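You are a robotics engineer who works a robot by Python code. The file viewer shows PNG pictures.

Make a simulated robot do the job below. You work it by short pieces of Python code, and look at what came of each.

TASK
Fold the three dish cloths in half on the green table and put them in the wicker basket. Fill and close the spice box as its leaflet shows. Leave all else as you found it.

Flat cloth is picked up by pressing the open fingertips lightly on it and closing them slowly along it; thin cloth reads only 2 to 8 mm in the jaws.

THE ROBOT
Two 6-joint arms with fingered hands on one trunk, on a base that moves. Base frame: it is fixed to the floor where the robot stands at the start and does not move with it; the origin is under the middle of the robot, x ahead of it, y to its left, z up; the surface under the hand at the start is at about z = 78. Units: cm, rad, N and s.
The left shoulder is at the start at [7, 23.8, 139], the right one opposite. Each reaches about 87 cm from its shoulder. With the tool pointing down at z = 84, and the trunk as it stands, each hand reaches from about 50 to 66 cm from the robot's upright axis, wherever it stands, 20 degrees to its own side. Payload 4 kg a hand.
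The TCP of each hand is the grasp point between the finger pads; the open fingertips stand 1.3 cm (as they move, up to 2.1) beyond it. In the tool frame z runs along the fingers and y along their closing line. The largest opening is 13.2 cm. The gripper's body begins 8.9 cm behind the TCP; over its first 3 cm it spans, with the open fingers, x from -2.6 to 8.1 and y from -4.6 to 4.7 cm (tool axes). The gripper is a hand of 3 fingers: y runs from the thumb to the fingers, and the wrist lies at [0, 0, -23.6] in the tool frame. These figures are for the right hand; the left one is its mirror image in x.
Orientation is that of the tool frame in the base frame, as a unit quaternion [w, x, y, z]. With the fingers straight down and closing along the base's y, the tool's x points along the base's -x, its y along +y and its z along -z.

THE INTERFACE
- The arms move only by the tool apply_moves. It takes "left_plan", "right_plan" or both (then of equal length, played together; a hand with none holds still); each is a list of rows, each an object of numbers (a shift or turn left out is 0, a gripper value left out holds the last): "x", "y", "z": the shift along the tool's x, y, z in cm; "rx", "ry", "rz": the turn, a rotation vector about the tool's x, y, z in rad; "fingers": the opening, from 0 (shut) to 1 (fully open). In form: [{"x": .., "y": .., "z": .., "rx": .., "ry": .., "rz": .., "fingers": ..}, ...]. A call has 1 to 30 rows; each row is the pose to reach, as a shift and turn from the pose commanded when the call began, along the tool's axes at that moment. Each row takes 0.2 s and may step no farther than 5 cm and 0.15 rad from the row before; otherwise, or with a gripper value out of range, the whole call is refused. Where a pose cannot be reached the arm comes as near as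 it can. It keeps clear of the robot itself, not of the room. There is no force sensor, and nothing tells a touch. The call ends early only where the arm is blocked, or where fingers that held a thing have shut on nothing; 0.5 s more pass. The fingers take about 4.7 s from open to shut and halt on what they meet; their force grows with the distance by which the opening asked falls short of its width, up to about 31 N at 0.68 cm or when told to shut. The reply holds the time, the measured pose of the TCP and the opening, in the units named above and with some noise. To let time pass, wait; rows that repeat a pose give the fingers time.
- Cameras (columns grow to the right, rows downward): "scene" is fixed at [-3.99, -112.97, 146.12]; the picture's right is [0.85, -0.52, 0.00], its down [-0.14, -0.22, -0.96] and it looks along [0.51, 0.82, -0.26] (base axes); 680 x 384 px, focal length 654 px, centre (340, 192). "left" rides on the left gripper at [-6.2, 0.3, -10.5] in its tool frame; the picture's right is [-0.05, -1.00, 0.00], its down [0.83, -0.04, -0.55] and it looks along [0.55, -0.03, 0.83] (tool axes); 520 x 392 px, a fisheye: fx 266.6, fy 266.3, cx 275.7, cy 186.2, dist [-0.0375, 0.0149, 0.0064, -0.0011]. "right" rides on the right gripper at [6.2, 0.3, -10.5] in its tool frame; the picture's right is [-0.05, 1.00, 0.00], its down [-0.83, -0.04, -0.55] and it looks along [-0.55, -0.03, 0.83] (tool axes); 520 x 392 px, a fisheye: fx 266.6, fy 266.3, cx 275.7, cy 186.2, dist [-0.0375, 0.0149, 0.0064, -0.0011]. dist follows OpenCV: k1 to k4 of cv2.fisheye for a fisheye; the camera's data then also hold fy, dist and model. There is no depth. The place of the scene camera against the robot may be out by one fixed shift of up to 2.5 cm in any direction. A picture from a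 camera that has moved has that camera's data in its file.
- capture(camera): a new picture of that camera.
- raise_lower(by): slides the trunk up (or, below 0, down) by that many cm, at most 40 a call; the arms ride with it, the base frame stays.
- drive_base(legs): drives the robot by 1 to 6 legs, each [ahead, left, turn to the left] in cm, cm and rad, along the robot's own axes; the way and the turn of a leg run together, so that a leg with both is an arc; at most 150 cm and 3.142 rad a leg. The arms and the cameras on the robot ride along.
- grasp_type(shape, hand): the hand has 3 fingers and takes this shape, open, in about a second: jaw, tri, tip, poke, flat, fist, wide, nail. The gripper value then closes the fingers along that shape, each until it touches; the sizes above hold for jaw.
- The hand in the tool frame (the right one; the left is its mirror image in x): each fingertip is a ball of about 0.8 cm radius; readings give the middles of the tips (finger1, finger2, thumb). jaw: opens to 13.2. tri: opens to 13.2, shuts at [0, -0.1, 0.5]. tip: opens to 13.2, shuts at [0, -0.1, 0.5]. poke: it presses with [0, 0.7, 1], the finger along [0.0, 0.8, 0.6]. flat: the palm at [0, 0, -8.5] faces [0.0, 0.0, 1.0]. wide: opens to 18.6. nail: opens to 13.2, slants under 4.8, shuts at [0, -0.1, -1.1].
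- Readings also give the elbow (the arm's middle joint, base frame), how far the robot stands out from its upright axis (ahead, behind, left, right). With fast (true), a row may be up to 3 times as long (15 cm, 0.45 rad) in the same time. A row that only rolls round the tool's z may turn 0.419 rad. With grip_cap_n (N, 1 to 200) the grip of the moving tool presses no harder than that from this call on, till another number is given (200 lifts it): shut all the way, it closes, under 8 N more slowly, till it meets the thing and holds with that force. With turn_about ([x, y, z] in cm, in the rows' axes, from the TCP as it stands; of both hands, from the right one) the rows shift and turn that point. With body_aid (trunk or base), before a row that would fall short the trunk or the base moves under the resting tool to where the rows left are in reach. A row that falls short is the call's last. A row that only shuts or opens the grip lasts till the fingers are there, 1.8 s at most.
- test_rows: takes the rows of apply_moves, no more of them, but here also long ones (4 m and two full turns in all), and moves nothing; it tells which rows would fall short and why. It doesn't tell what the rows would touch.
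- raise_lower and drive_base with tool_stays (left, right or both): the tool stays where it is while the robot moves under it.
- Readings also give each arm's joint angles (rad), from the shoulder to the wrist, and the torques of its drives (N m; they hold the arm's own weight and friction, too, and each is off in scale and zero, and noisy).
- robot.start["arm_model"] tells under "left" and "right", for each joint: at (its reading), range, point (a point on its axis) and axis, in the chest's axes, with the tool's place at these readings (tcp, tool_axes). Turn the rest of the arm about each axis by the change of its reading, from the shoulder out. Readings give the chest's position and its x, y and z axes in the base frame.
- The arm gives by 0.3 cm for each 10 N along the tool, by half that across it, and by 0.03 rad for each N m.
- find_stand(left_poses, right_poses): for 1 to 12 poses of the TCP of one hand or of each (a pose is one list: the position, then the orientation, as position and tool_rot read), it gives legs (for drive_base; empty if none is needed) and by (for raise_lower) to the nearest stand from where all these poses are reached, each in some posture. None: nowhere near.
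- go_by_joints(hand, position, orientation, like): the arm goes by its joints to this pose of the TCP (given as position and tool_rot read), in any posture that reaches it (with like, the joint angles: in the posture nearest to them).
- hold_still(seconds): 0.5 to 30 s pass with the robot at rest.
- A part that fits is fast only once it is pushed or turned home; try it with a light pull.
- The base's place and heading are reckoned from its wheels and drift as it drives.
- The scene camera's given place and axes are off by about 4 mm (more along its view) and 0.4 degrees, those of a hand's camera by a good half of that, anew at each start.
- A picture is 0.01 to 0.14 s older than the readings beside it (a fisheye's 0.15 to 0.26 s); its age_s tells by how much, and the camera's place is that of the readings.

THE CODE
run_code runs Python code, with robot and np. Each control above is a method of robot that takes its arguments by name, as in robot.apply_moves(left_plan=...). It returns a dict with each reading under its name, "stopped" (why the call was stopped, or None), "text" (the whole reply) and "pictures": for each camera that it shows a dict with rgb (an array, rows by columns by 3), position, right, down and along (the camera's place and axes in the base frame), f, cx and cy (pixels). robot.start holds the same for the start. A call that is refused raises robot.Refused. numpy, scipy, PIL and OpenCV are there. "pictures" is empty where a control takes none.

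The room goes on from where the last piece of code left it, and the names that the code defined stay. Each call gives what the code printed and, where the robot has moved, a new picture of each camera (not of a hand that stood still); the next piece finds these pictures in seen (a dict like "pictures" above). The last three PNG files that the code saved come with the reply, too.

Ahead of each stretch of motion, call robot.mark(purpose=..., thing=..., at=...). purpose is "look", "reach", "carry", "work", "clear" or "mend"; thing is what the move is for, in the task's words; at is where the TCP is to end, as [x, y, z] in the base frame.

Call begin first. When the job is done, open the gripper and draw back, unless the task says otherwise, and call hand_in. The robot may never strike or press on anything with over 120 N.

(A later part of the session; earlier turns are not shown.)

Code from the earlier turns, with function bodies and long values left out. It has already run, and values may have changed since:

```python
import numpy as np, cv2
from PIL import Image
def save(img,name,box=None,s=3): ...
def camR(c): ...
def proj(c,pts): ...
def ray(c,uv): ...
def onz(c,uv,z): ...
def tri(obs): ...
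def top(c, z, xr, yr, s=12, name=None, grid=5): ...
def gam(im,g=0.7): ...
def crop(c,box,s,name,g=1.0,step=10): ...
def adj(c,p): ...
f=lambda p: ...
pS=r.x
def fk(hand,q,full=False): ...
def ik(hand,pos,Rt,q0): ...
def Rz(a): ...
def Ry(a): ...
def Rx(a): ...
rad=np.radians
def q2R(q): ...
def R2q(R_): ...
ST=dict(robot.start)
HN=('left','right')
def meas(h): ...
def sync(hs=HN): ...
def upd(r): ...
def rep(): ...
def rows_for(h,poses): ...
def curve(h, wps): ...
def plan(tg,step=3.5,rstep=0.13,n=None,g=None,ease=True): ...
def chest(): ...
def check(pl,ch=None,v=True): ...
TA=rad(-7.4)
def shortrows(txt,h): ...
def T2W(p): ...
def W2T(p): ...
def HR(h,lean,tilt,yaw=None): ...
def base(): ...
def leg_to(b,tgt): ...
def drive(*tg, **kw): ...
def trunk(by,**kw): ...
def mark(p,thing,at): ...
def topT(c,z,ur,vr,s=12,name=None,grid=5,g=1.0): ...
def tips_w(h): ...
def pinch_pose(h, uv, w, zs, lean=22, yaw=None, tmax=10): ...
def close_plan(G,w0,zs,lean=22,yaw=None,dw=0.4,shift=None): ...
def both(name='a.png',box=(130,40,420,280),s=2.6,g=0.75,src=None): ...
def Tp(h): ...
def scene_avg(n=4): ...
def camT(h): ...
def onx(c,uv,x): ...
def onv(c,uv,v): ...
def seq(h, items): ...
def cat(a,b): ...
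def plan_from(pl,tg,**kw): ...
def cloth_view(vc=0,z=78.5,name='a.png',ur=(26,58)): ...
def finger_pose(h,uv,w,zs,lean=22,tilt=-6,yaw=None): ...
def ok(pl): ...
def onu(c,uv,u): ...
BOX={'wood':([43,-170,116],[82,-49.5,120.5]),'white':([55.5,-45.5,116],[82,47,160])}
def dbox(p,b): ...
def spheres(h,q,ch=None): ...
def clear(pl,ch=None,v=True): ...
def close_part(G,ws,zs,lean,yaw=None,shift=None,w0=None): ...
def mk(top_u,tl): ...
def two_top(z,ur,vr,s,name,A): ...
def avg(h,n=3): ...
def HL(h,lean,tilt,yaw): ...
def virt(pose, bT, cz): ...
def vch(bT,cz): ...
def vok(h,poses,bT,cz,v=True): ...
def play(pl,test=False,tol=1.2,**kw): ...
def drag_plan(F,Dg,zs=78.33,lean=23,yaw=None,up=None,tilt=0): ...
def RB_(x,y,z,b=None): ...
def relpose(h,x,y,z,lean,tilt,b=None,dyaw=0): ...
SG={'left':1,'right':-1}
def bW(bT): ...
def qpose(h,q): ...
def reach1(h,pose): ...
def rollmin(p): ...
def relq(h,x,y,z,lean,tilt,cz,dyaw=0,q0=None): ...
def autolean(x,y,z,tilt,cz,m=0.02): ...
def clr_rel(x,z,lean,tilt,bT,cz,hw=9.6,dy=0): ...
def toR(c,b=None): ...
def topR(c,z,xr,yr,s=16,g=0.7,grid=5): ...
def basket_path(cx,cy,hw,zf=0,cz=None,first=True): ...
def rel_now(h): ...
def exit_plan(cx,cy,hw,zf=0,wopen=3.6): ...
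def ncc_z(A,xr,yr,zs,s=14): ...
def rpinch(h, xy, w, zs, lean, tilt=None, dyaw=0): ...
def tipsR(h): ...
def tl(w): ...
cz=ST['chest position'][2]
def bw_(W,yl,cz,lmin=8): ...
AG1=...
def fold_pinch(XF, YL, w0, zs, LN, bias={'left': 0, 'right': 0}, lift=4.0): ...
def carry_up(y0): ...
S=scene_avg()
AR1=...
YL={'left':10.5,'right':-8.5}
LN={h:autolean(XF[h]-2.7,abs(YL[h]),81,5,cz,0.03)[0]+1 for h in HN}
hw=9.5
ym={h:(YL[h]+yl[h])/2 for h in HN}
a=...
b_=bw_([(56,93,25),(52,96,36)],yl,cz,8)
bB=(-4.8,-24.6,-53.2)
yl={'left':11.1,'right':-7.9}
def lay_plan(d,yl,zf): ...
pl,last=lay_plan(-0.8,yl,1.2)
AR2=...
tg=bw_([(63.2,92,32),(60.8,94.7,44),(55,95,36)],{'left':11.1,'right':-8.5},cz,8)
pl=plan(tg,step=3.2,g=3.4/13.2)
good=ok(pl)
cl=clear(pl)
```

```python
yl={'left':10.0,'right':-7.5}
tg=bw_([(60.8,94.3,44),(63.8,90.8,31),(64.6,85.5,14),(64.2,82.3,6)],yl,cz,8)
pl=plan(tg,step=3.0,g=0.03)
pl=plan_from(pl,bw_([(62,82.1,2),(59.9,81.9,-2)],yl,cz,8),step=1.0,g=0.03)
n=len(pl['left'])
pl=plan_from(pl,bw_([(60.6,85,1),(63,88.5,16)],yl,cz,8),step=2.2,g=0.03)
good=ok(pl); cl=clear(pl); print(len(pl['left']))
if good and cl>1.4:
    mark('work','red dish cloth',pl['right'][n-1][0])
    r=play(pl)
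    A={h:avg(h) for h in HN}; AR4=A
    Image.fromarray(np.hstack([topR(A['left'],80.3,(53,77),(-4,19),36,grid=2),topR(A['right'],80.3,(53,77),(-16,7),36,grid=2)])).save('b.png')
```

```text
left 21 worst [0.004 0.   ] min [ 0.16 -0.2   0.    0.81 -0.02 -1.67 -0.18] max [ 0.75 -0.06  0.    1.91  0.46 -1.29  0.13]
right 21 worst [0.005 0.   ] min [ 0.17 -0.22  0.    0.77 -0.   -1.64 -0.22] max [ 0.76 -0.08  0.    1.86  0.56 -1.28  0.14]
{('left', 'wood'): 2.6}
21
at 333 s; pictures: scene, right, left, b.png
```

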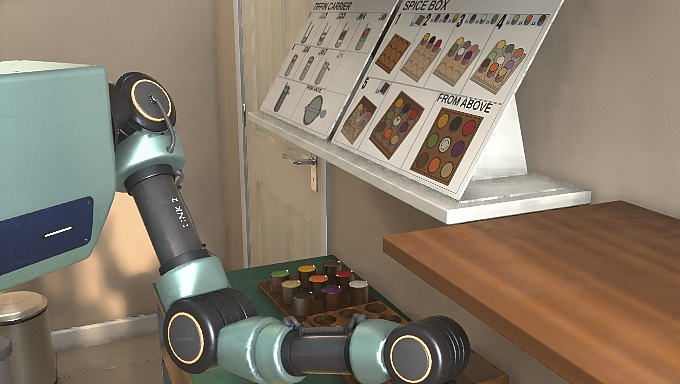

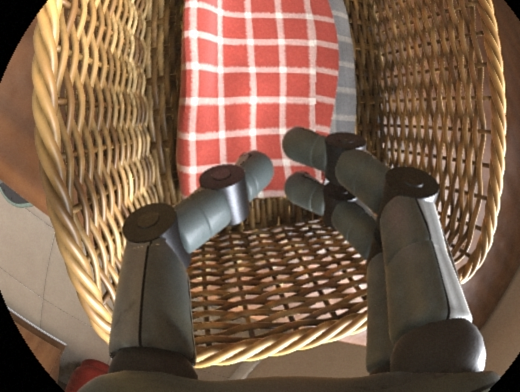

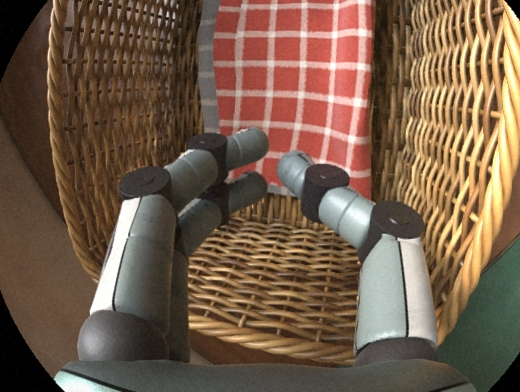

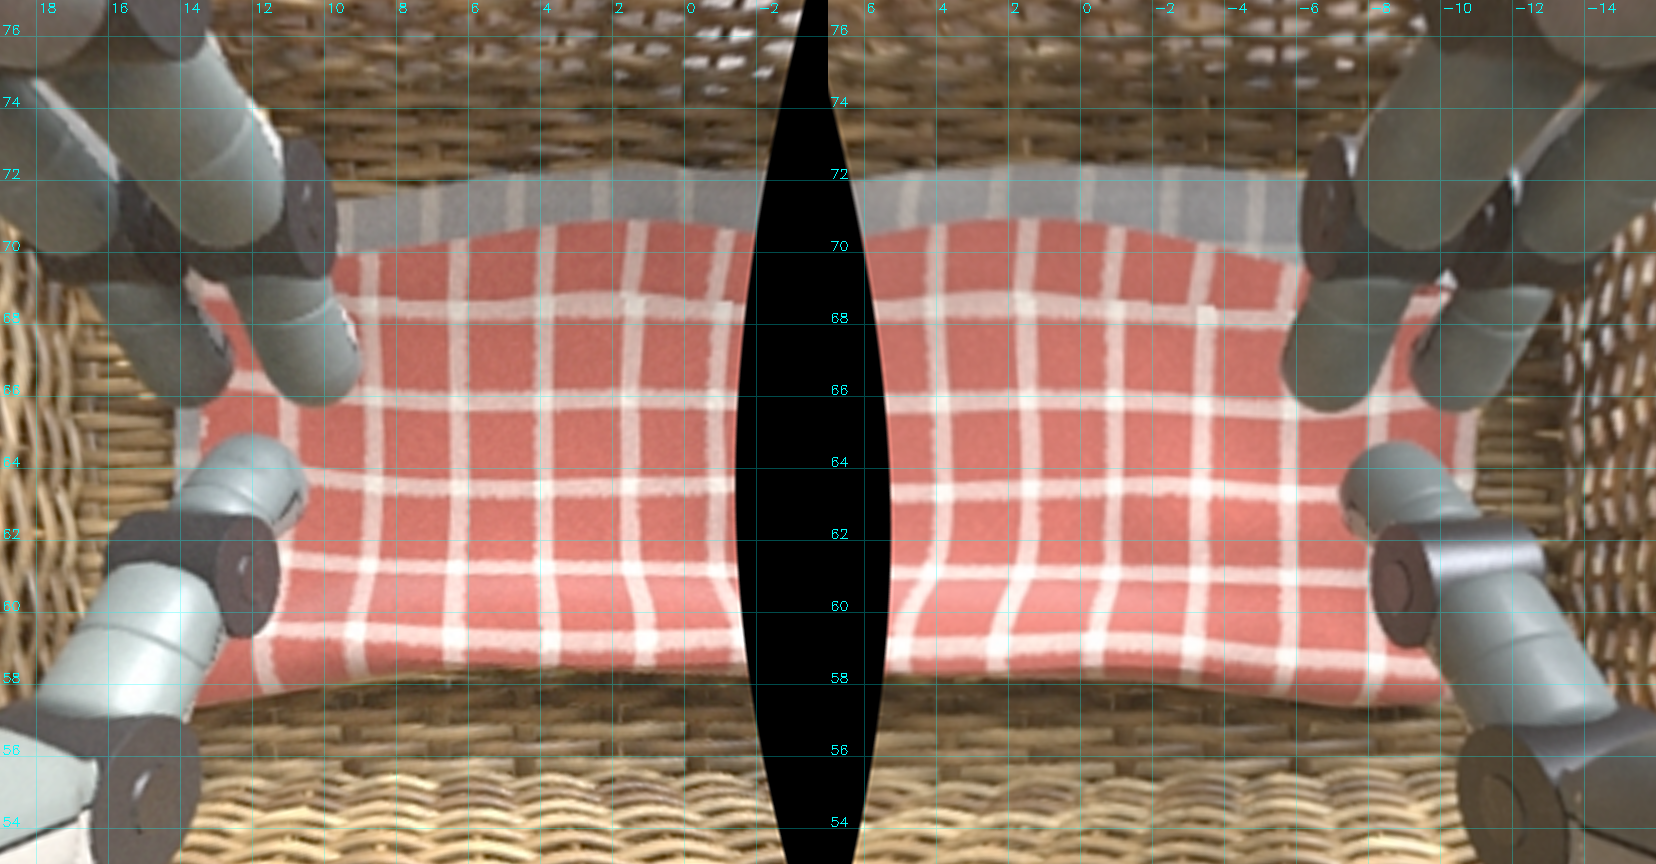

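```python
ims=[]
for c,box in [(AR1['right'],(430,20,520,330)),(AR1['left'],(0,0,120,120)),(AG1['left'],(0,0,130,360)),(AG1['right'],(430,0,520,330))]:
    im=crop(c,box,3.2,'tmp.png',0.6,20); pad=np.zeros((1160,im.shape[1],3),np.uint8); pad[:im.shape[0]]=im[:1160]; ims.append(pad)
Image.fromarray(np.hstack(ims)).save('a.png')
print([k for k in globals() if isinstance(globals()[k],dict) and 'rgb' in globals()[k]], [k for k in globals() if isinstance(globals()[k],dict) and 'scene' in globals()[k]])
c0=adj(robot.start['pictures']['scene'],pS)
crop(c0,(245,245,520,384),6,'s.png',0.8,10)
```

```text
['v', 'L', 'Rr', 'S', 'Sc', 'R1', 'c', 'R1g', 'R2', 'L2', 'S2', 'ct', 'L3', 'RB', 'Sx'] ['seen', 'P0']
at 333 s; pictures: tmp.png, a.png, s.png
```

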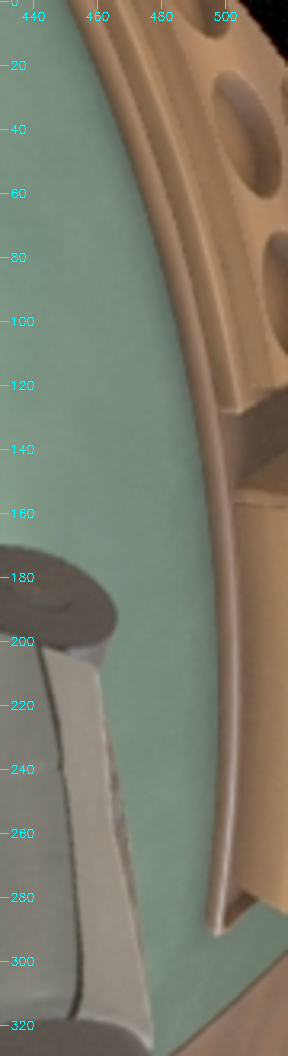

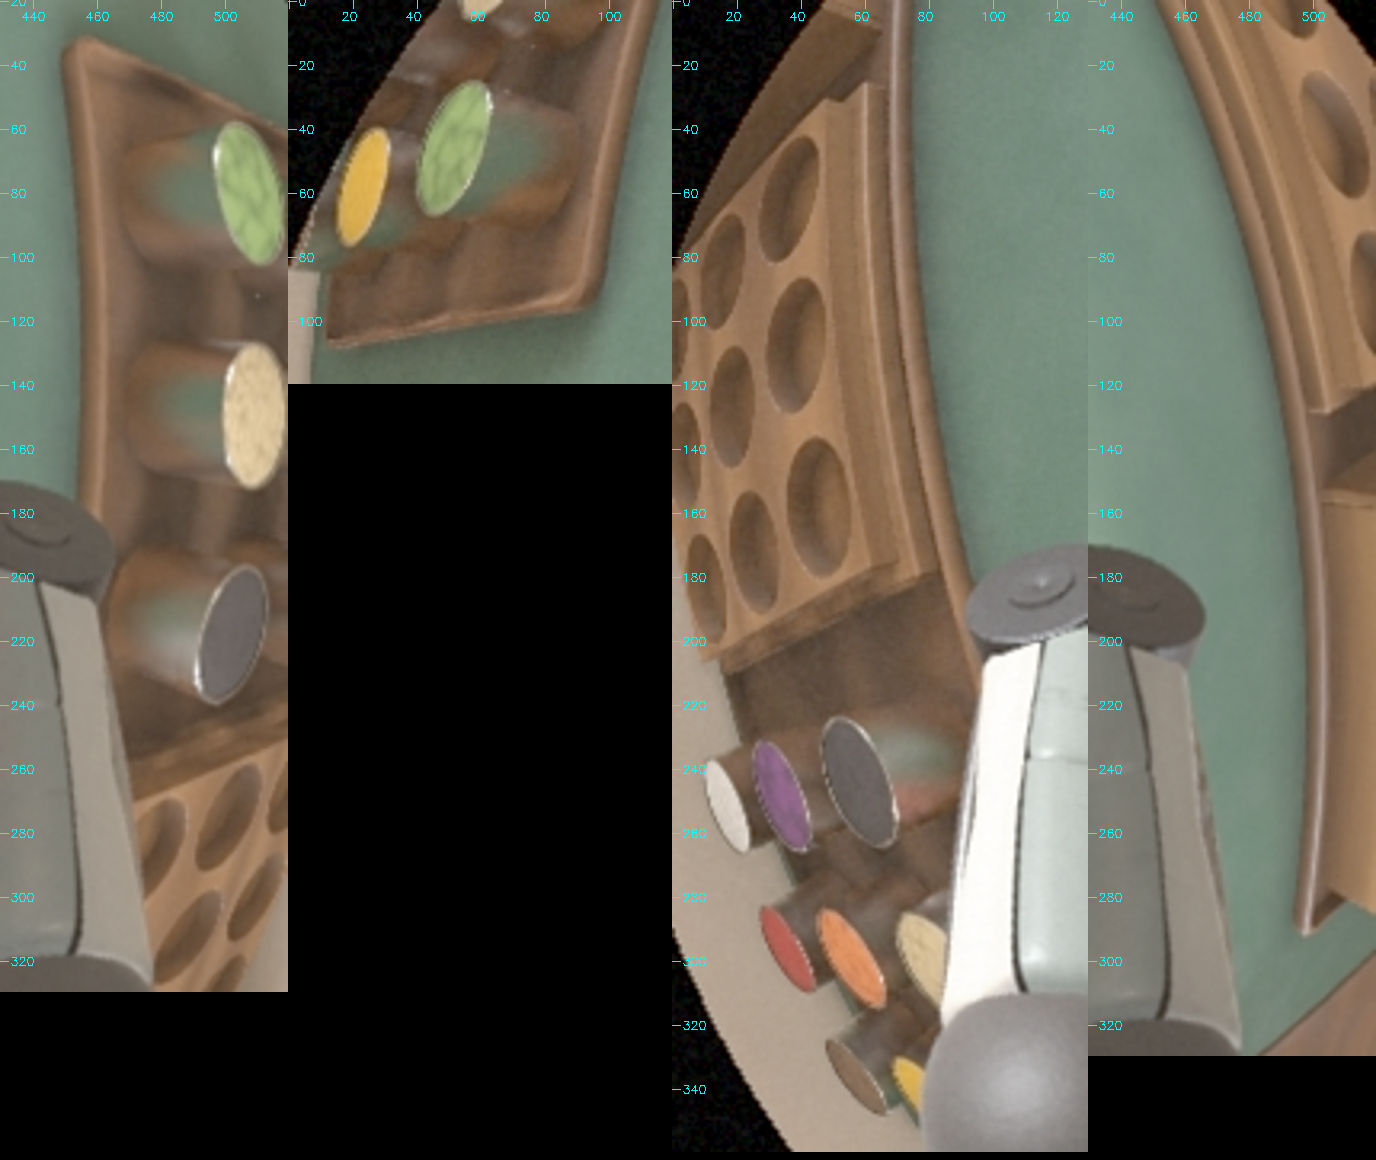

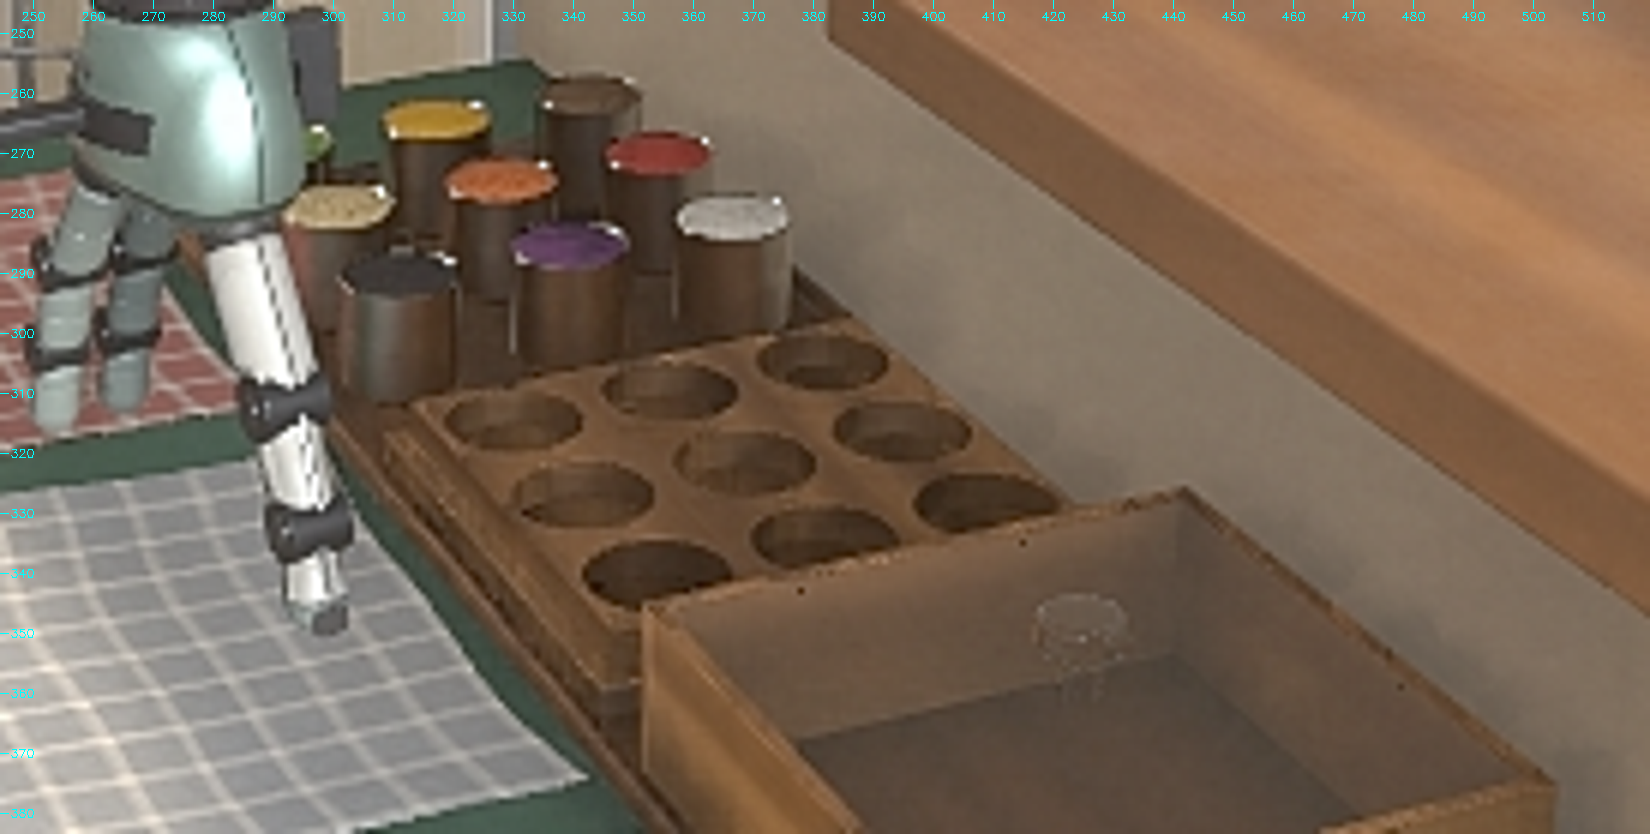

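```python
p,e=tri([(AR1['right'],(507.3,79.6)),(AR1['left'],(51.3,45.6))]); print('green top',W2T(p).round(2),e)
for z in (83,83.5,84):
    print(z,'R',[W2T(onz(AR1['right'],uv,z))[:2].round(2).tolist() for uv in [(507.3,79.6),(508.7,149.3),(501.7,217.5)]],
      'S',[W2T(onz(S,uv,z))[:2].round(2).tolist() for uv in [(279.2,273.1),(290.5,283.2),(302.4,294.4)]])
# finger joints in the tool frame from the right camera (opening 3.4)
def toolray(h,c,uv,pose):
    d=ray(c,uv); p,R_=pose; return R_.T@(c['position']-p),R_.T@d
def onx_tool(uv,x):
    c=dict(AR2['right']); c['position']=np.array([6.2,0.3,-10.5]); c['right']=np.array([-0.05,1,0]); c['down']=np.array([-0.83,-0.04,-0.55]); c['along']=np.array([-0.55,-0.03,0.83])
    d=ray(c,uv); return c['position']+d*(x-6.2)/d[0]
for nm,uv,x in [('f DIP',(378,141),2.15),('f PIP',(440,186),2.25),('t DIP',(190,180),0.95),('t PIP',(122,230),1.05),('f tip',(332,143),1.2),('t tip',(225,170),0)]:
    print(nm,onx_tool(uv,x).round(2))
crop(AR2['right'],(60,100,500,392),3.5,'a.png',0.7,20)
for k in ('Sc','S2'): print(k,globals()[k]['position'])
```

```text
green top [54.86 25.45 83.52] [array([-0.3, -0. ]), array([-0.3, -0. ])]
83 R [[55.82, 25.73], [55.95, 18.52], [56.25, 11.38]] S [[56.94, 27.35], [57.39, 20.57], [57.73, 13.67]]
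83.5 R [[54.97, 25.48], [55.1, 18.5], [55.39, 11.59]] S [[56.57, 26.22], [57.02, 19.5], [57.35, 12.65]]
84 R [[54.13, 25.22], [54.25, 18.47], [54.53, 11.8]] S [[56.19, 25.09], [56.64, 18.42], [56.97, 11.63]]
f DIP [ 2.15  4.04 -1.53]
f PIP [ 2.25  4.95 -4.89]
t DIP [ 0.95 -3.42 -1.87]
t PIP [ 1.05 -5.08 -4.96]
f tip [1.2  2.59 0.41]
t tip [ 0.   -2.5   0.45]
Sc [  -4.25235641 -113.23727568  145.049541  ]
S2 [  -4.25235641 -113.23727568  145.049541  ]
at 333 s; pictures: a.png
```

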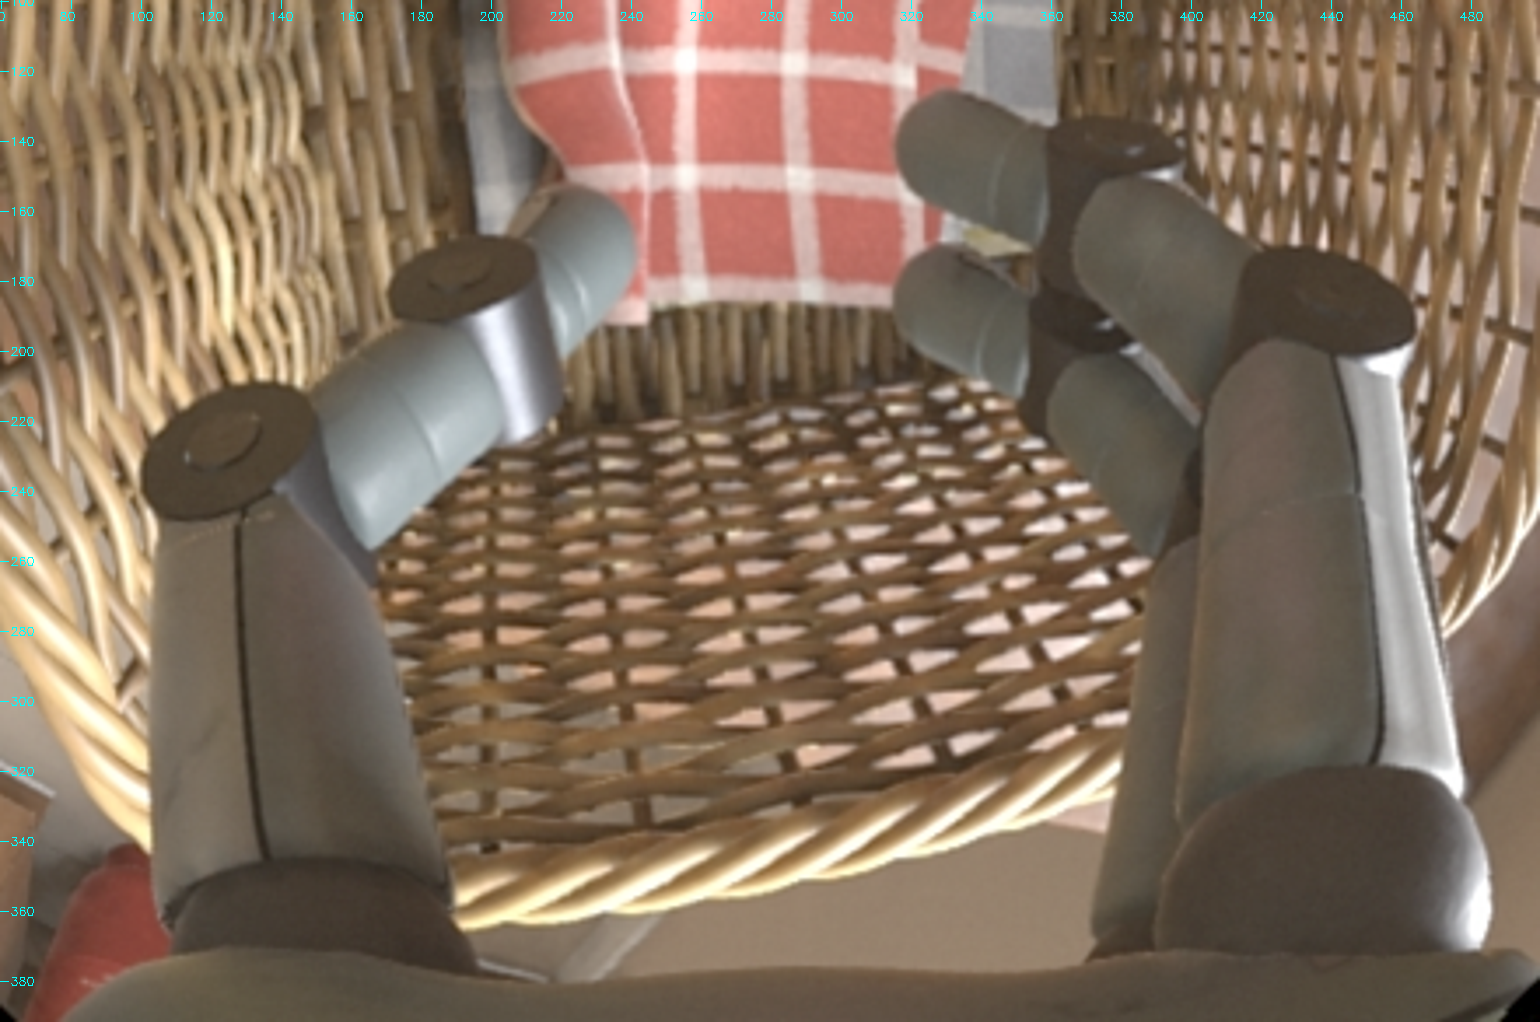

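```python
ORDER=['red','black','yellow','purple','white','green','tan','orange','brown']
TINg={'green':(0,0),'tan':(0,1),'black':(0,2),'yellow':(1,0),'orange':(1,1),'purple':(1,2),'brown':(2,0),'red':(2,1),'white':(2,2)}   # row from the front, column from the left
HOLg={'yellow':(2,0),'black':(2,1),'red':(2,2),'green':(1,0),'white':(1,1),'purple':(1,2),'brown':(0,0),'orange':(0,1),'tan':(0,2)}
a3=rad(3); eu=np.array([np.cos(a3),np.sin(a3)]); ev=np.array([-np.sin(a3),np.cos(a3)])
TIN={k:np.array([56.6,26.2])+6.88*(r*eu-c*ev) for k,(r,c) in TINg.items()}
HOL={k:np.array([59.0,4.1])+6.25*(r*eu-c*ev) for k,(r,c) in HOLg.items()}
def hand_pts(w):
    # spheres along the finger links in the tool frame: (points, radii)
    e=(w-3.4)/2; P=[];R=[]
    for x,s,tip,dip,pip in [(1.2,1,(2.5,.5),(4.0,-1.55),(4.95,-4.9)),(-1.2,1,(2.5,.5),(4.0,-1.55),(4.95,-4.9)),(0,-1,(2.6,.42),(3.45,-1.87),(5.08,-4.96))]:
        a=np.array([x,s*(tip[0]+e),tip[1]]); b=np.array([x,s*(dip[0]+e*.85),dip[1]]); c=np.array([x,s*(pip[0]+e*.6),pip[1]])
        for t in (0,.33,.66): P.append(a+(b-a)*t); R.append(0.8)
        for dx in (-.3,.3): P.append(b+[dx,0,0]); R.append(0.95)
        for t in (.33,.66): P.append(b+(c-b)*t); R.append(0.88)
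        for dx in (-.3,.3): P.append(c+[dx,0,0]); R.append(1.05)
    return np.array(P),np.array(R)
def dcyl(P,c,r,ztop):
    dr=np.hypot(P[:,0]-c[0],P[:,1]-c[1])-r; dz=P[:,2]-ztop
    return np.where((dr>0)&(dz>0),np.hypot(dr,dz),np.maximum(dr,dz))
RT_=2.25
def tin_pose(c,ztop,psi,lean,depth=1.2,h='left'):
    # T-frame pose of the TCP gripping a tin with the thumb tip 'depth' under its top
    R_=HR(h,lean,0,rad(psi))
    return np.array([c[0],c[1],ztop-depth])-R_@np.array([0,0,0.45]),R_
def fclear(pose,w,others):
    P,R=hand_pts(w); Pw=pose[0]+P@pose[1].T
    return min([(dcyl(Pw,c,RT_,zt)-R).min() for c,zt in others]+[9])
for psi in (45,40,35,-45,0,90):
  for lean in (0,10,15,20):
    pk=[];pc=[]
    for i,k in enumerate(ORDER):
        rest=[(TIN[j],83.5) for j in ORDER[i+1:]]; done=[(HOL[j],84.3) for j in ORDER[:i]]
        pk.append(fclear(tin_pose(TIN[k],83.5,psi+3,lean),5.8,rest+done)); pc.append(fclear(tin_pose(HOL[k],84.3,psi+3,lean),5.2,rest+done))
    print(psi,lean,'pick',np.round(pk,1),'place',np.round(pc,1))
```

```text
45 0 pick [0.4 0.4 0.4 0.4 2.7 1.6 0.4 1.7 9. ] place [9.  1.2 1.2 0.1 0.1 0.1 0.1 0.1 0.1]
45 10 pick [-0.  -0.   0.8 -0.   3.1  1.9  0.8  1.7  9. ] place [9.  1.5 1.5 0.3 0.3 0.3 0.3 0.3 0.3]
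45 15 pick [-0.2 -0.2  0.8 -0.2  3.3  1.9  0.8  1.7  9. ] place [9.  1.5 1.3 0.4 0.4 0.4 0.4 0.4 0.4]
45 20 pick [-0.4 -0.4  0.8 -0.4  3.3  1.9  0.8  1.7  9. ] place [9.  1.5 1.1 0.4 0.4 0.4 0.4 0.4 0.4]
40 0 pick [0.8 0.1 0.1 0.1 3.  2.  0.1 1.6 9. ] place [ 9.   1.6  1.6 -0.2 -0.2 -0.2 -0.2 -0.2 -0.2]
40 10 pick [0.4 0.4 0.5 0.4 3.4 2.3 0.5 1.6 9. ] place [9.  1.8 1.8 0.  0.  0.  0.  0.  0. ]
40 15 pick [0.2 0.2 0.6 0.2 3.6 2.3 0.6 1.6 9. ] place [9.  1.8 1.6 0.1 0.1 0.1 0.1 0.1 0.1]
40 20 pick [0.  0.  0.5 0.  3.6 2.3 0.6 1.6 9. ] place [9.  1.8 1.4 0.1 0.1 0.1 0.1 0.1 0.1]
35 0 pick [ 1.  -0.1 -0.1 -0.1  3.4  2.4 -0.1  1.5  9. ] place [ 9.   1.9  1.9 -0.5 -0.5 -0.5 -0.5 -0.5 -0.5]
35 10 pick [0.6 0.2 0.2 0.2 3.8 2.6 0.2 1.4 9. ] place [ 9.   2.1  2.1 -0.2 -0.2 -0.2 -0.2 -0.2 -0.2]
35 15 pick [0.5 0.3 0.3 0.3 3.9 2.6 0.3 1.4 9. ] place [ 9.   2.1  2.  -0.2 -0.2 -0.2 -0.2 -0.2 -0.2]
35 20 pick [0.3 0.3 0.3 0.3 3.9 2.6 0.3 1.4 9. ] place [ 9.   2.1  1.8 -0.1 -0.1 -0.1 -0.1 -0.1 -0.1]
-45 0 pick [0.4 0.4 0.4 0.4 1.4 0.4 0.4 6.2 9. ] place [9.  0.1 0.1 0.1 0.1 0.1 0.1 0.1 0.1]
-45 10 pick [ 0.8 -0.  -0.  -0.   1.7  0.8 -0.   6.2  9. ] place [ 9.   0.3  0.3 -0.3 -0.3 -0.3 -0.3 -0.3 -0.3]
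-45 15 pick [ 0.8 -0.2 -0.2 -0.2  2.   0.8 -0.2  6.1  9. ] place [ 9.   0.4  0.4 -0.5 -0.5 -0.5 -0.5 -0.5 -0.5]
-45 20 pick [ 0.8 -0.4 -0.4 -0.4  2.2  0.8 -0.4  5.9  9. ] place [ 9.   0.4  0.4 -0.8 -0.8 -0.8 -0.8 -0.8 -0.8]
0 0 pick [-0.3 -0.4 -0.4 -0.4  3.9  2.6 -0.4  2.6  9. ] place [ 9.   3.   3.  -0.7 -0.7 -0.7 -0.7 -0.7 -0.7]
0 10 pick [-0.3 -0.4 -0.4 -0.4  3.6  3.  -0.4  2.2  9. ] place [ 9.   3.   3.  -0.6 -0.6 -0.6 -0.6 -0.6 -0.6]
0 15 pick [-0.3 -0.4 -0.4 -0.4  3.4  3.2 -0.4  2.1  9. ] place [ 9.   3.1  3.1 -0.6 -0.6 -0.6 -0.6 -0.6 -0.6]
0 20 pick [-0.3 -0.5 -0.5 -0.5  3.2  3.4 -0.5  1.9  9. ] place [ 9.   3.1  3.1 -0.6 -0.6 -0.6 -0.6 -0.6 -0.6]
90 0 pick [-0.4 -0.4 -0.3 -0.4  0.8 -0.3  3.7  2.6  9. ] place [ 9.  -0.5 -0.5  1.9 -0.5 -0.5  1.9 -0.5 -0.5]
90 10 pick [-0.4 -0.4 -0.3 -0.4  0.8 -0.3  3.7  3.   9. ] place [ 9.  -0.5 -0.5  2.3 -0.5 -0.5  2.3 -0.5 -0.5]
90 15 pick [-0.4 -0.4 -0.3 -0.4  0.8 -0.3  3.8  3.2  9. ] place [ 9.  -0.5 -0.5  2.5 -0.5 -0.5  2.5 -0.5 -0.5]
90 20 pick [-0.5 -0.5 -0.3 -0.5  0.8 -0.3  3.8  3.4  9. ] place [ 9.  -0.5 -0.5  2.7 -0.5 -0.5  2.7 -0.5 -0.5]
at 333 s; pictures: none, as the robot has not moved
```

```python
def T2Wpose(P): return T2W(P[0]),Rz(TA)@P[1]
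def evalstand(bT,czz,lean,v=False):
    c,C=vch(bT,czz); worst=9; wcl=9; out=[]
    for k in ORDER:
        for cc,zt,psi in ((TIN[k],83.5,43),(HOL[k],84.3,49)):
            for dz in (0,88.9-zt):
                p,R_=T2Wpose(tin_pose(cc,zt+dz,psi,lean))
                q,e1,e2=ik('left',C.T@(p-c),C.T@R_,np.array([0.7,0,0,1.1,0.1,-1.5,0.7]))
                if e1>0.1 or e2>0.01: return None
                m=min((q[1]-rollmin(q[0]))*3,(q[3]-0.45)/2,2.0-abs(q[5]))
                P,r=spheres('left',q,(c,C)); wcl=min(wcl,(dbox(P,BOX['white'])-r).min())
                worst=min(worst,m); out.append(q)
    if v: print(np.array(out).min(0).round(2),np.array(out).max(0).round(2))
    return round(worst,2),round(float(wcl),1)
res=[]
for hd in (0,-10):
  for ub in ((3,0) if hd==0 else (0,)):
    for vb in ((-22,-18,-14) if hd==0 else (-12,-8,-4)):
      for czz in (116,122,128):
        e=evalstand((ub,vb,hd),czz,12)
        if e: print(hd,ub,vb,czz,e)
```

```text
-10 0 -12 128 (np.float64(-0.03), 1.2)
-10 0 -8 128 (np.float64(-0.29), 0.8)
at 333 s; pictures: none, as the robot has not moved
```

```python
def detail(bT,czz,lean,ks=ORDER,psi=(43,49),zl=88.9):
    c,C=vch(bT,czz)
    for k in ks:
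        for nm,cc,zt,ps in (('pick',TIN[k],83.5,psi[0]),('hole',HOL[k],84.3,psi[1])):
            s=''
            for dz in (0,zl-zt):
                p,R_=T2Wpose(tin_pose(cc,zt+dz,ps,lean))
                q,e1,e2=ik('left',C.T@(p-c),C.T@R_,np.array([0.7,0,0,1.1,0.1,-1.5,0.7]))
                P,r=spheres('left',q,(c,C))
                s+=f" | {q[[0,1,3,4,5,6]].round(2)} e {e1:.1f} rm {q[1]-rollmin(q[0]):.2f} cl {(dbox(P,BOX['white'])-r).min():.1f}"
            print(k,nm,s)
detail((3,-18,0),124,12,['red','brown','tan','green'])
detail((0,-10,-10),126,15,['red','brown','tan','green'])
```

```text
red pick  | [ 0.96  0.3   0.58  0.36 -1.46  0.49] e 0.0 rm 0.55 cl 5.7 | [ 0.95  0.32  0.76  0.37 -1.63  0.54] e 0.0 rm 0.57 cl 1.5
red hole  | [ 0.92 -0.18  0.72  0.01 -1.47  0.99] e 0.0 rm 0.07 cl 6.0 | [ 0.93 -0.19  0.84  0.   -1.6   1.  ] e 0.0 rm 0.06 cl 1.7
brown pick  | [ 1.21  0.39  0.09  0.34 -1.27  0.28] e 1.0 rm 0.64 cl 2.0 | [ 1.1   0.41  0.45  0.38 -1.51  0.38] e 0.0 rm 0.66 cl 0.8
brown hole  | [ 0.4   0.05  1.61  0.19 -1.85  0.91] e 0.0 rm 0.22 cl 6.2 | [ 0.46  0.05  1.68  0.2  -1.98  0.93] e 0.0 rm 0.24 cl 1.7
tan pick  | [ 0.35  0.49  1.52  0.64 -1.74  0.76] e 0.0 rm 0.65 cl 7.1 | [ 0.41  0.53  1.61  0.7  -1.87  0.83] e 0.0 rm 0.71 cl 2.0
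tan hole  | [ 0.43 -0.3   1.52 -0.16 -1.79  0.91] e 0.0 rm -0.12 cl 6.2 | [ 0.48 -0.32  1.59 -0.18 -1.91  0.91] e 0.0 rm -0.13 cl 1.6
green pick  | [ 0.37  0.64  1.39  0.77 -1.67  0.67] e 0.0 rm 0.80 cl 7.1 | [ 0.42  0.69  1.48  0.83 -1.78  0.73] e 0.0 rm 0.87 cl 2.0
green hole  | [ 0.6   0.05  1.3   0.18 -1.74  0.88] e 0.0 rm 0.27 cl 6.2 | [ 0.64  0.05  1.37  0.19 -1.86  0.9 ] e 0.0 rm 0.28 cl 1.6
red pick  | [ 0.74  0.41  0.86  0.51 -1.48  0.66] e 0.0 rm 0.65 cl 7.0 | [ 0.75  0.44  1.    0.52 -1.62  0.71] e 0.0 rm 0.68 cl 1.8
red hole  | [ 0.89 -0.1   0.71  0.06 -1.37  1.1 ] e 0.0 rm 0.15 cl 5.8 | [ 0.89 -0.1   0.85  0.05 -1.51  1.11] e 0.0 rm 0.14 cl 1.9
brown pick  | [ 0.79  0.51  0.7   0.58 -1.43  0.52] e 0.0 rm 0.76 cl 6.3 | [ 0.79  0.55  0.87  0.6  -1.58  0.59] e 0.0 rm 0.79 cl 1.7
brown hole  | [ 0.32  0.11  1.65  0.25 -1.74  1.08] e 0.0 rm 0.26 cl 6.7 | [ 0.38  0.12  1.72  0.26 -1.87  1.11] e 0.0 rm 0.28 cl 2.2
tan pick  | [ 0.18  0.61  1.64  0.76 -1.59  0.98] e 0.0 rm 0.71 cl 7.8 | [ 0.22  0.68  1.73  0.84 -1.69  1.06] e 0.0 rm 0.80 cl 2.8
tan hole  | [ 0.41 -0.23  1.49 -0.09 -1.68  1.08] e 0.0 rm -0.06 cl 6.6 | [ 0.46 -0.25  1.57 -0.11 -1.8   1.08] e 0.0 rm -0.06 cl 2.0
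green pick  | [ 0.13  0.79  1.55  0.95 -1.48  0.91] e 0.0 rm 0.88 cl 7.8 | [ 0.15  0.89  1.64  1.05 -1.55  1.  ] e 0.0 rm 0.99 cl 3.0
green hole  | [ 0.51  0.12  1.35  0.25 -1.65  1.03] e 0.0 rm 0.32 cl 6.5 | [ 0.56  0.13  1.44  0.26 -1.77  1.05] e 0.0 rm 0.34 cl 1.9
at 333 s; pictures: none, as the robot has not moved
```

```python
res=[]
for hd in (-10,-15,-20,-25):
  ub=round(26.3-(24*np.cos(rad(hd))+21*abs(np.sin(rad(hd)))),1)
  for vb in (-16,-13,-10,-7,-4,-1,2):
    for czz in (123,126,129.9):
        e=evalstand((ub,vb,hd),czz,14)
        if e and e[0]>-0.05: print(hd,ub,vb,czz,e)
```

```text
-10 -1.0 -13 123 (np.float64(0.05), 1.6)
-15 -2.3 -13 123 (np.float64(0.06), 1.6)
-15 -2.3 -13 126 (np.float64(-0.04), 1.5)
-15 -2.3 -10 123 (np.float64(0.06), 1.6)
-15 -2.3 -10 126 (np.float64(0.07), 1.6)
-15 -2.3 -7 123 (np.float64(0.06), 1.7)
-15 -2.3 -7 126 (np.float64(0.04), 1.7)
-20 -3.4 -10 126 (np.float64(0.09), 1.6)
-20 -3.4 -7 123 (np.float64(0.07), 1.7)
-20 -3.4 -7 126 (np.float64(0.11), 1.7)
-20 -3.4 -7 129.9 (np.float64(0.0), 1.2)
-20 -3.4 -4 123 (np.float64(0.07), 1.7)
-20 -3.4 -4 126 (np.float64(0.05), 1.7)
-20 -3.4 -1 123 (np.float64(0.03), 1.7)
-25 -4.3 -4 129.9 (np.float64(0.03), 1.4)
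-25 -4.3 -1 126 (np.float64(0.06), 1.7)
-25 -4.3 2 123 (np.float64(0.04), 1.8)
at 333 s; pictures: none, as the robot has not moved
```

```python
a=bw_([(63.1,92,33),(60.6,94.7,44)],{'left':11.0,'right':-8.5},cz,8)
tg={'left':a['left']+[relpose('left',54,18,96,16,32),relpose('left',50,25,95,14,22,dyaw=12)],
    'right':a['right']+[relpose('right',53,-16,97,18,36),relpose('right',43,-25,99,4,25)]}
pl=plan(tg,step=3.2,g={'left':5.8/13.2,'right':3.4/13.2})
for h in HN:
    for i in range(3): pl[h][i]=(pl[h][i][0],pl[h][i][1],0.03)
good=ok(pl); cl=clear(pl); print(len(pl['left']))
bS=(-4.0,-9.5,-18.0)
# clearance of the left arm during the drive
ql=check(pl,v=False)
b0=np.array([-5.09,-26.32,-54.25])
for t in np.linspace(0,1,6):
    bt=b0+(np.array(bS)-b0)*t
    print(round(t,1),[[round(float((dbox(P,bx)-r_).min()),1) for bx in BOX.values()] for P,r_ in [spheres(h,ql[h][-1],vch(bt,cz)) for h in HN]])
```

```text
left 17 worst [0.001 0.   ] min [ 0.12 -0.17  0.    1.38  0.12 -1.76 -0.15] max [ 0.51  0.29  0.    2.12  0.45 -1.32  0.38]
right 17 worst [0.001 0.   ] min [ 0.01 -0.18  0.    1.34  0.21 -1.96 -0.19] max [ 0.51  0.27  0.    2.43  0.48 -1.31  0.25]
{('left', 'wood'): 1.5, ('left', 'white'): 7.1}
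17
0.0 [[3.6, 6.9], [39.4, 56.1]]
0.2 [[10.4, 5.2], [34.0, 49.4]]
0.4 [[17.4, 4.3], [28.8, 42.9]]
0.6 [[26.1, 4.2], [24.0, 36.8]]
0.8 [[35.4, 4.9], [20.0, 31.7]]
1.0 [[44.9, 6.5], [16.2, 27.6]]
at 333 s; pictures: scene
```

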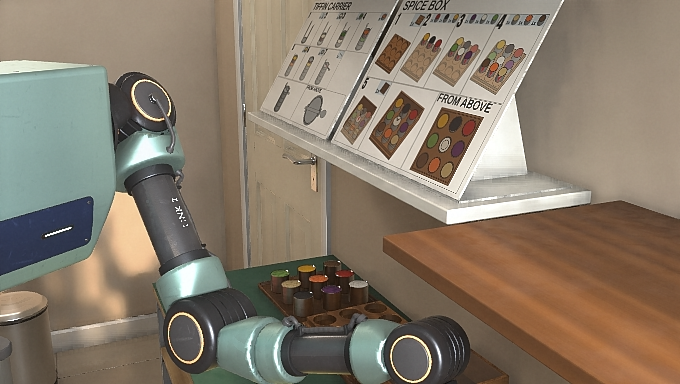

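```python
tg={'left':a['left']+[relpose('left',53.5,17,95,18,38),relpose('left',48.5,24,93.5,14,26,dyaw=12)],
    'right':a['right']+[relpose('right',53,-16,97,18,36),relpose('right',43,-25,99,4,25)]}
pl=plan(tg,step=3.4,g={'left':5.8/13.2,'right':3.4/13.2})
for h in HN:
    for i in range(3): pl[h][i]=(pl[h][i][0],pl[h][i][1],0.03)
good=ok(pl); cl=clear(pl)
if good and cl>1.4:
    mark('clear','red dish cloth',pl['right'][-1][0])
    r=play(pl)
    mark('reach','red spice tin',relpose('left',48.5,24,89.5,14,26,bW(bS))[0])
    r=drive((-4.6,-9.5,-17.5))
    r=trunk(-4)
    rep()
    S=scene_avg(6); L=avg('left')
    crop(S,(245,245,520,384),6,'s.png',0.8,10)
    save(gam(L['rgb'],0.7),'a.png',s=2.5)
```

```text
left 17 worst [0.001 0.   ] min [ 0.   -0.17  0.    1.38  0.12 -1.66 -0.15] max [ 0.51  0.24  0.    2.19  0.41 -1.32  0.34]
right 17 worst [0.001 0.   ] min [ 0.01 -0.18  0.    1.34  0.21 -1.96 -0.19] max [ 0.51  0.27  0.    2.43  0.48 -1.31  0.25]
{('left', 'wood'): 2.4, ('left', 'white'): 10.2}
STOPPED: stopped in leg 1: the robot was blocked (the scanner: something stands in the base's way); the commanded pose is now the measured one
base T [ -4.64 -23.76] -48.23
left [ 39.77 -49.34  89.59] z [ 0.141 -0.47  -0.871] y [ 0.646 -0.623  0.441] w 5.73 q [-0.    0.24  0.    2.2   0.36 -1.66  0.34] err [0. 0. 0.]
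right [ -3.8  -72.37  95.13] z [ 0.296 -0.315 -0.902] y [ 0.508 -0.747  0.428] w 3.38 q [ 0.    0.28  0.    2.44  0.34 -1.96  0.26] err [0. 0. 0.]
base [-7.66, -22.96, -0.971] chest [-7.37, -23.1, 125.82] t 341.0
at 341 s; pictures: scene, right, left, s.png, a.png
```

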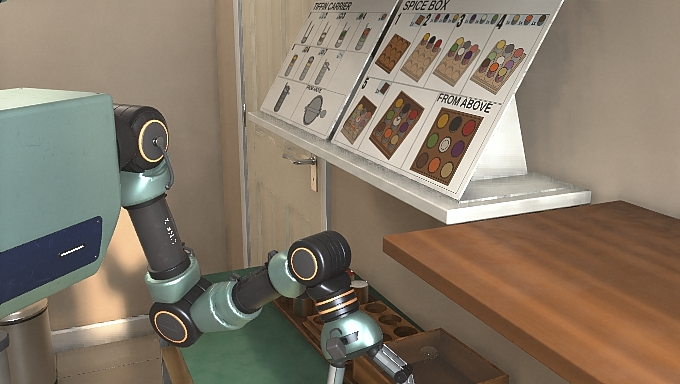

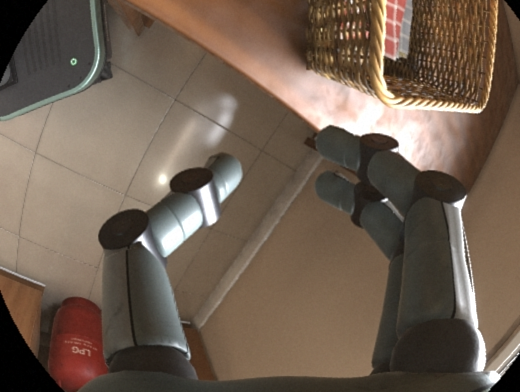

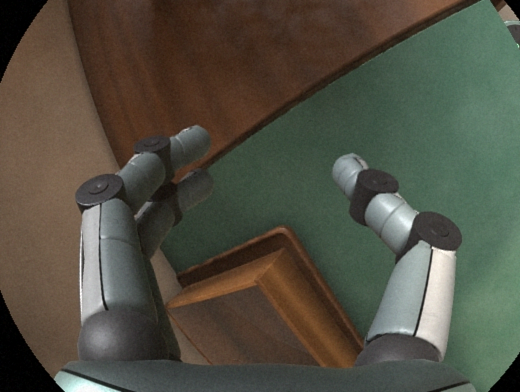

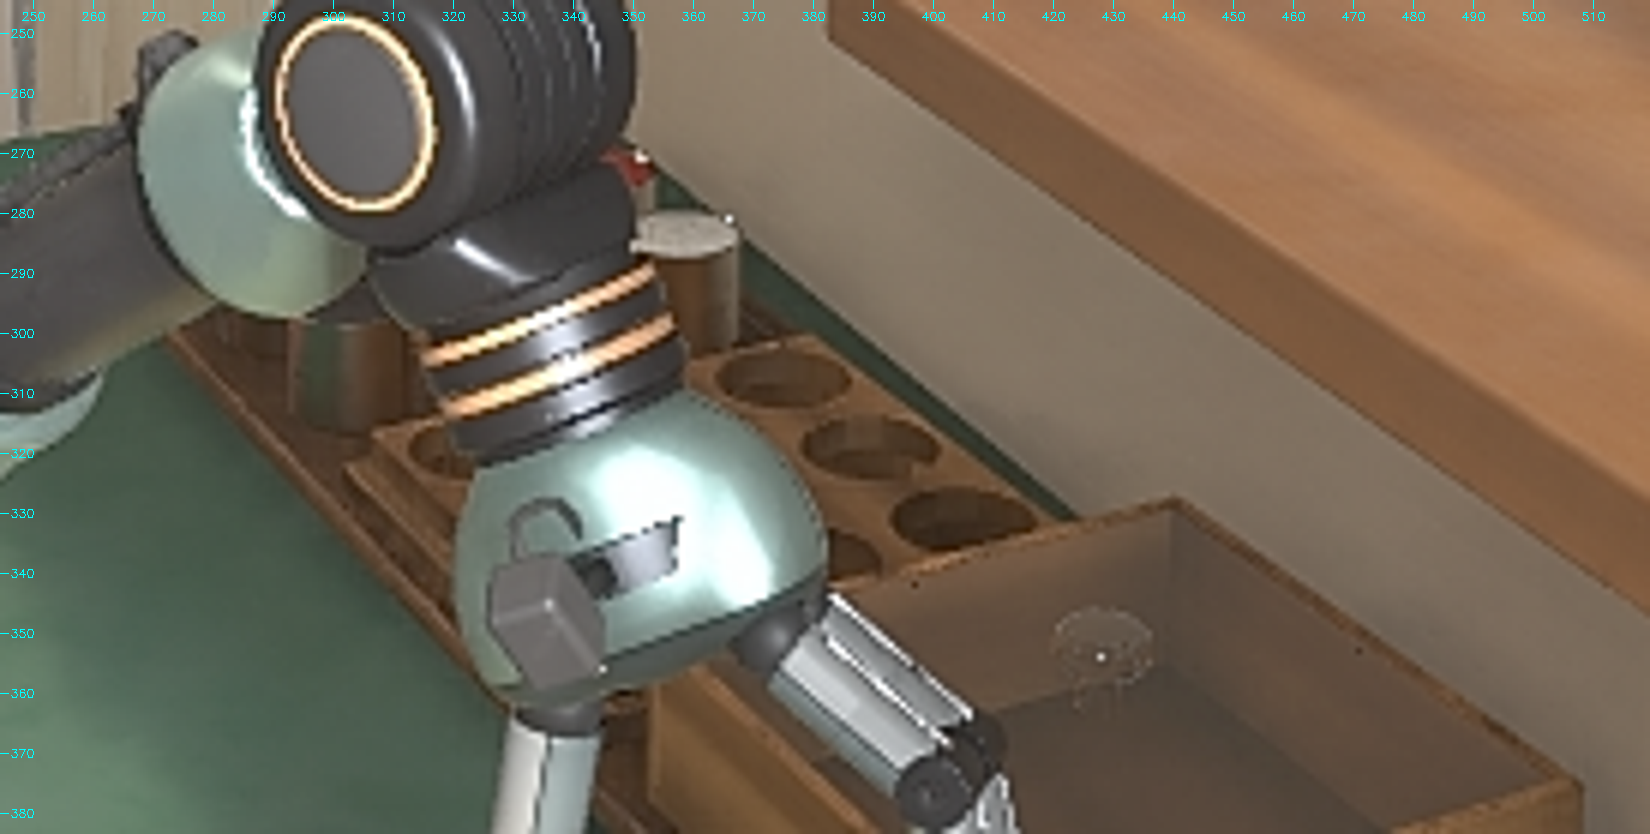

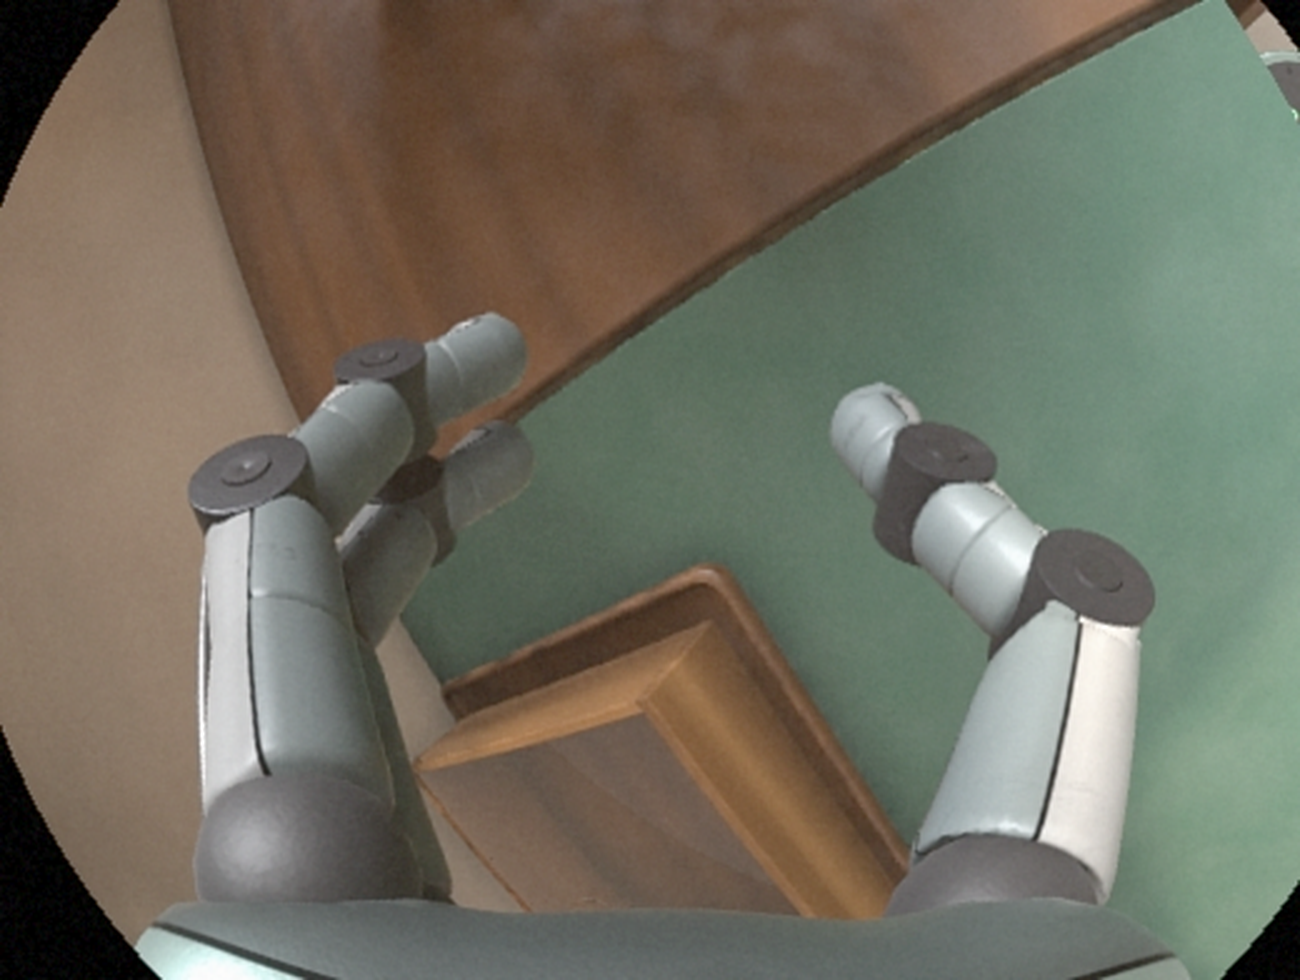

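```python
mark('reach','red spice tin',relpose('left',48.5,24,89.5,14,26,bW(bS))[0])
r=drive((-7.6,-19.5,-39),(-4.6,-9.5,-17.5))
rep()
S=scene_avg(6); L=avg('left'); LS0=L
crop(S,(245,245,520,384),6,'s.png',0.8,10)
save(gam(L['rgb'],0.7),'a.png',s=2.5)
```

```text
base T [-4.62 -9.06] -18.04
left [48.37 -7.33 89.52] z [ 0.359 -0.334 -0.872] y [ 0.873 -0.21   0.44 ] w 5.73 q [-0.    0.24  0.    2.2   0.36 -1.66  0.34] err [0. 0. 0.]
right [ 22.46 -49.24  95.13] z [ 0.415 -0.122 -0.902] y [ 0.817 -0.386  0.428] w 3.38 q [ 0.    0.27  0.    2.44  0.34 -1.96  0.26] err [0. 0. 0.]
base [-5.75, -8.39, -0.444] chest [-5.58, -8.57, 125.82] t 343.7
at 344 s; pictures: scene, right, left, s.png, a.png
```

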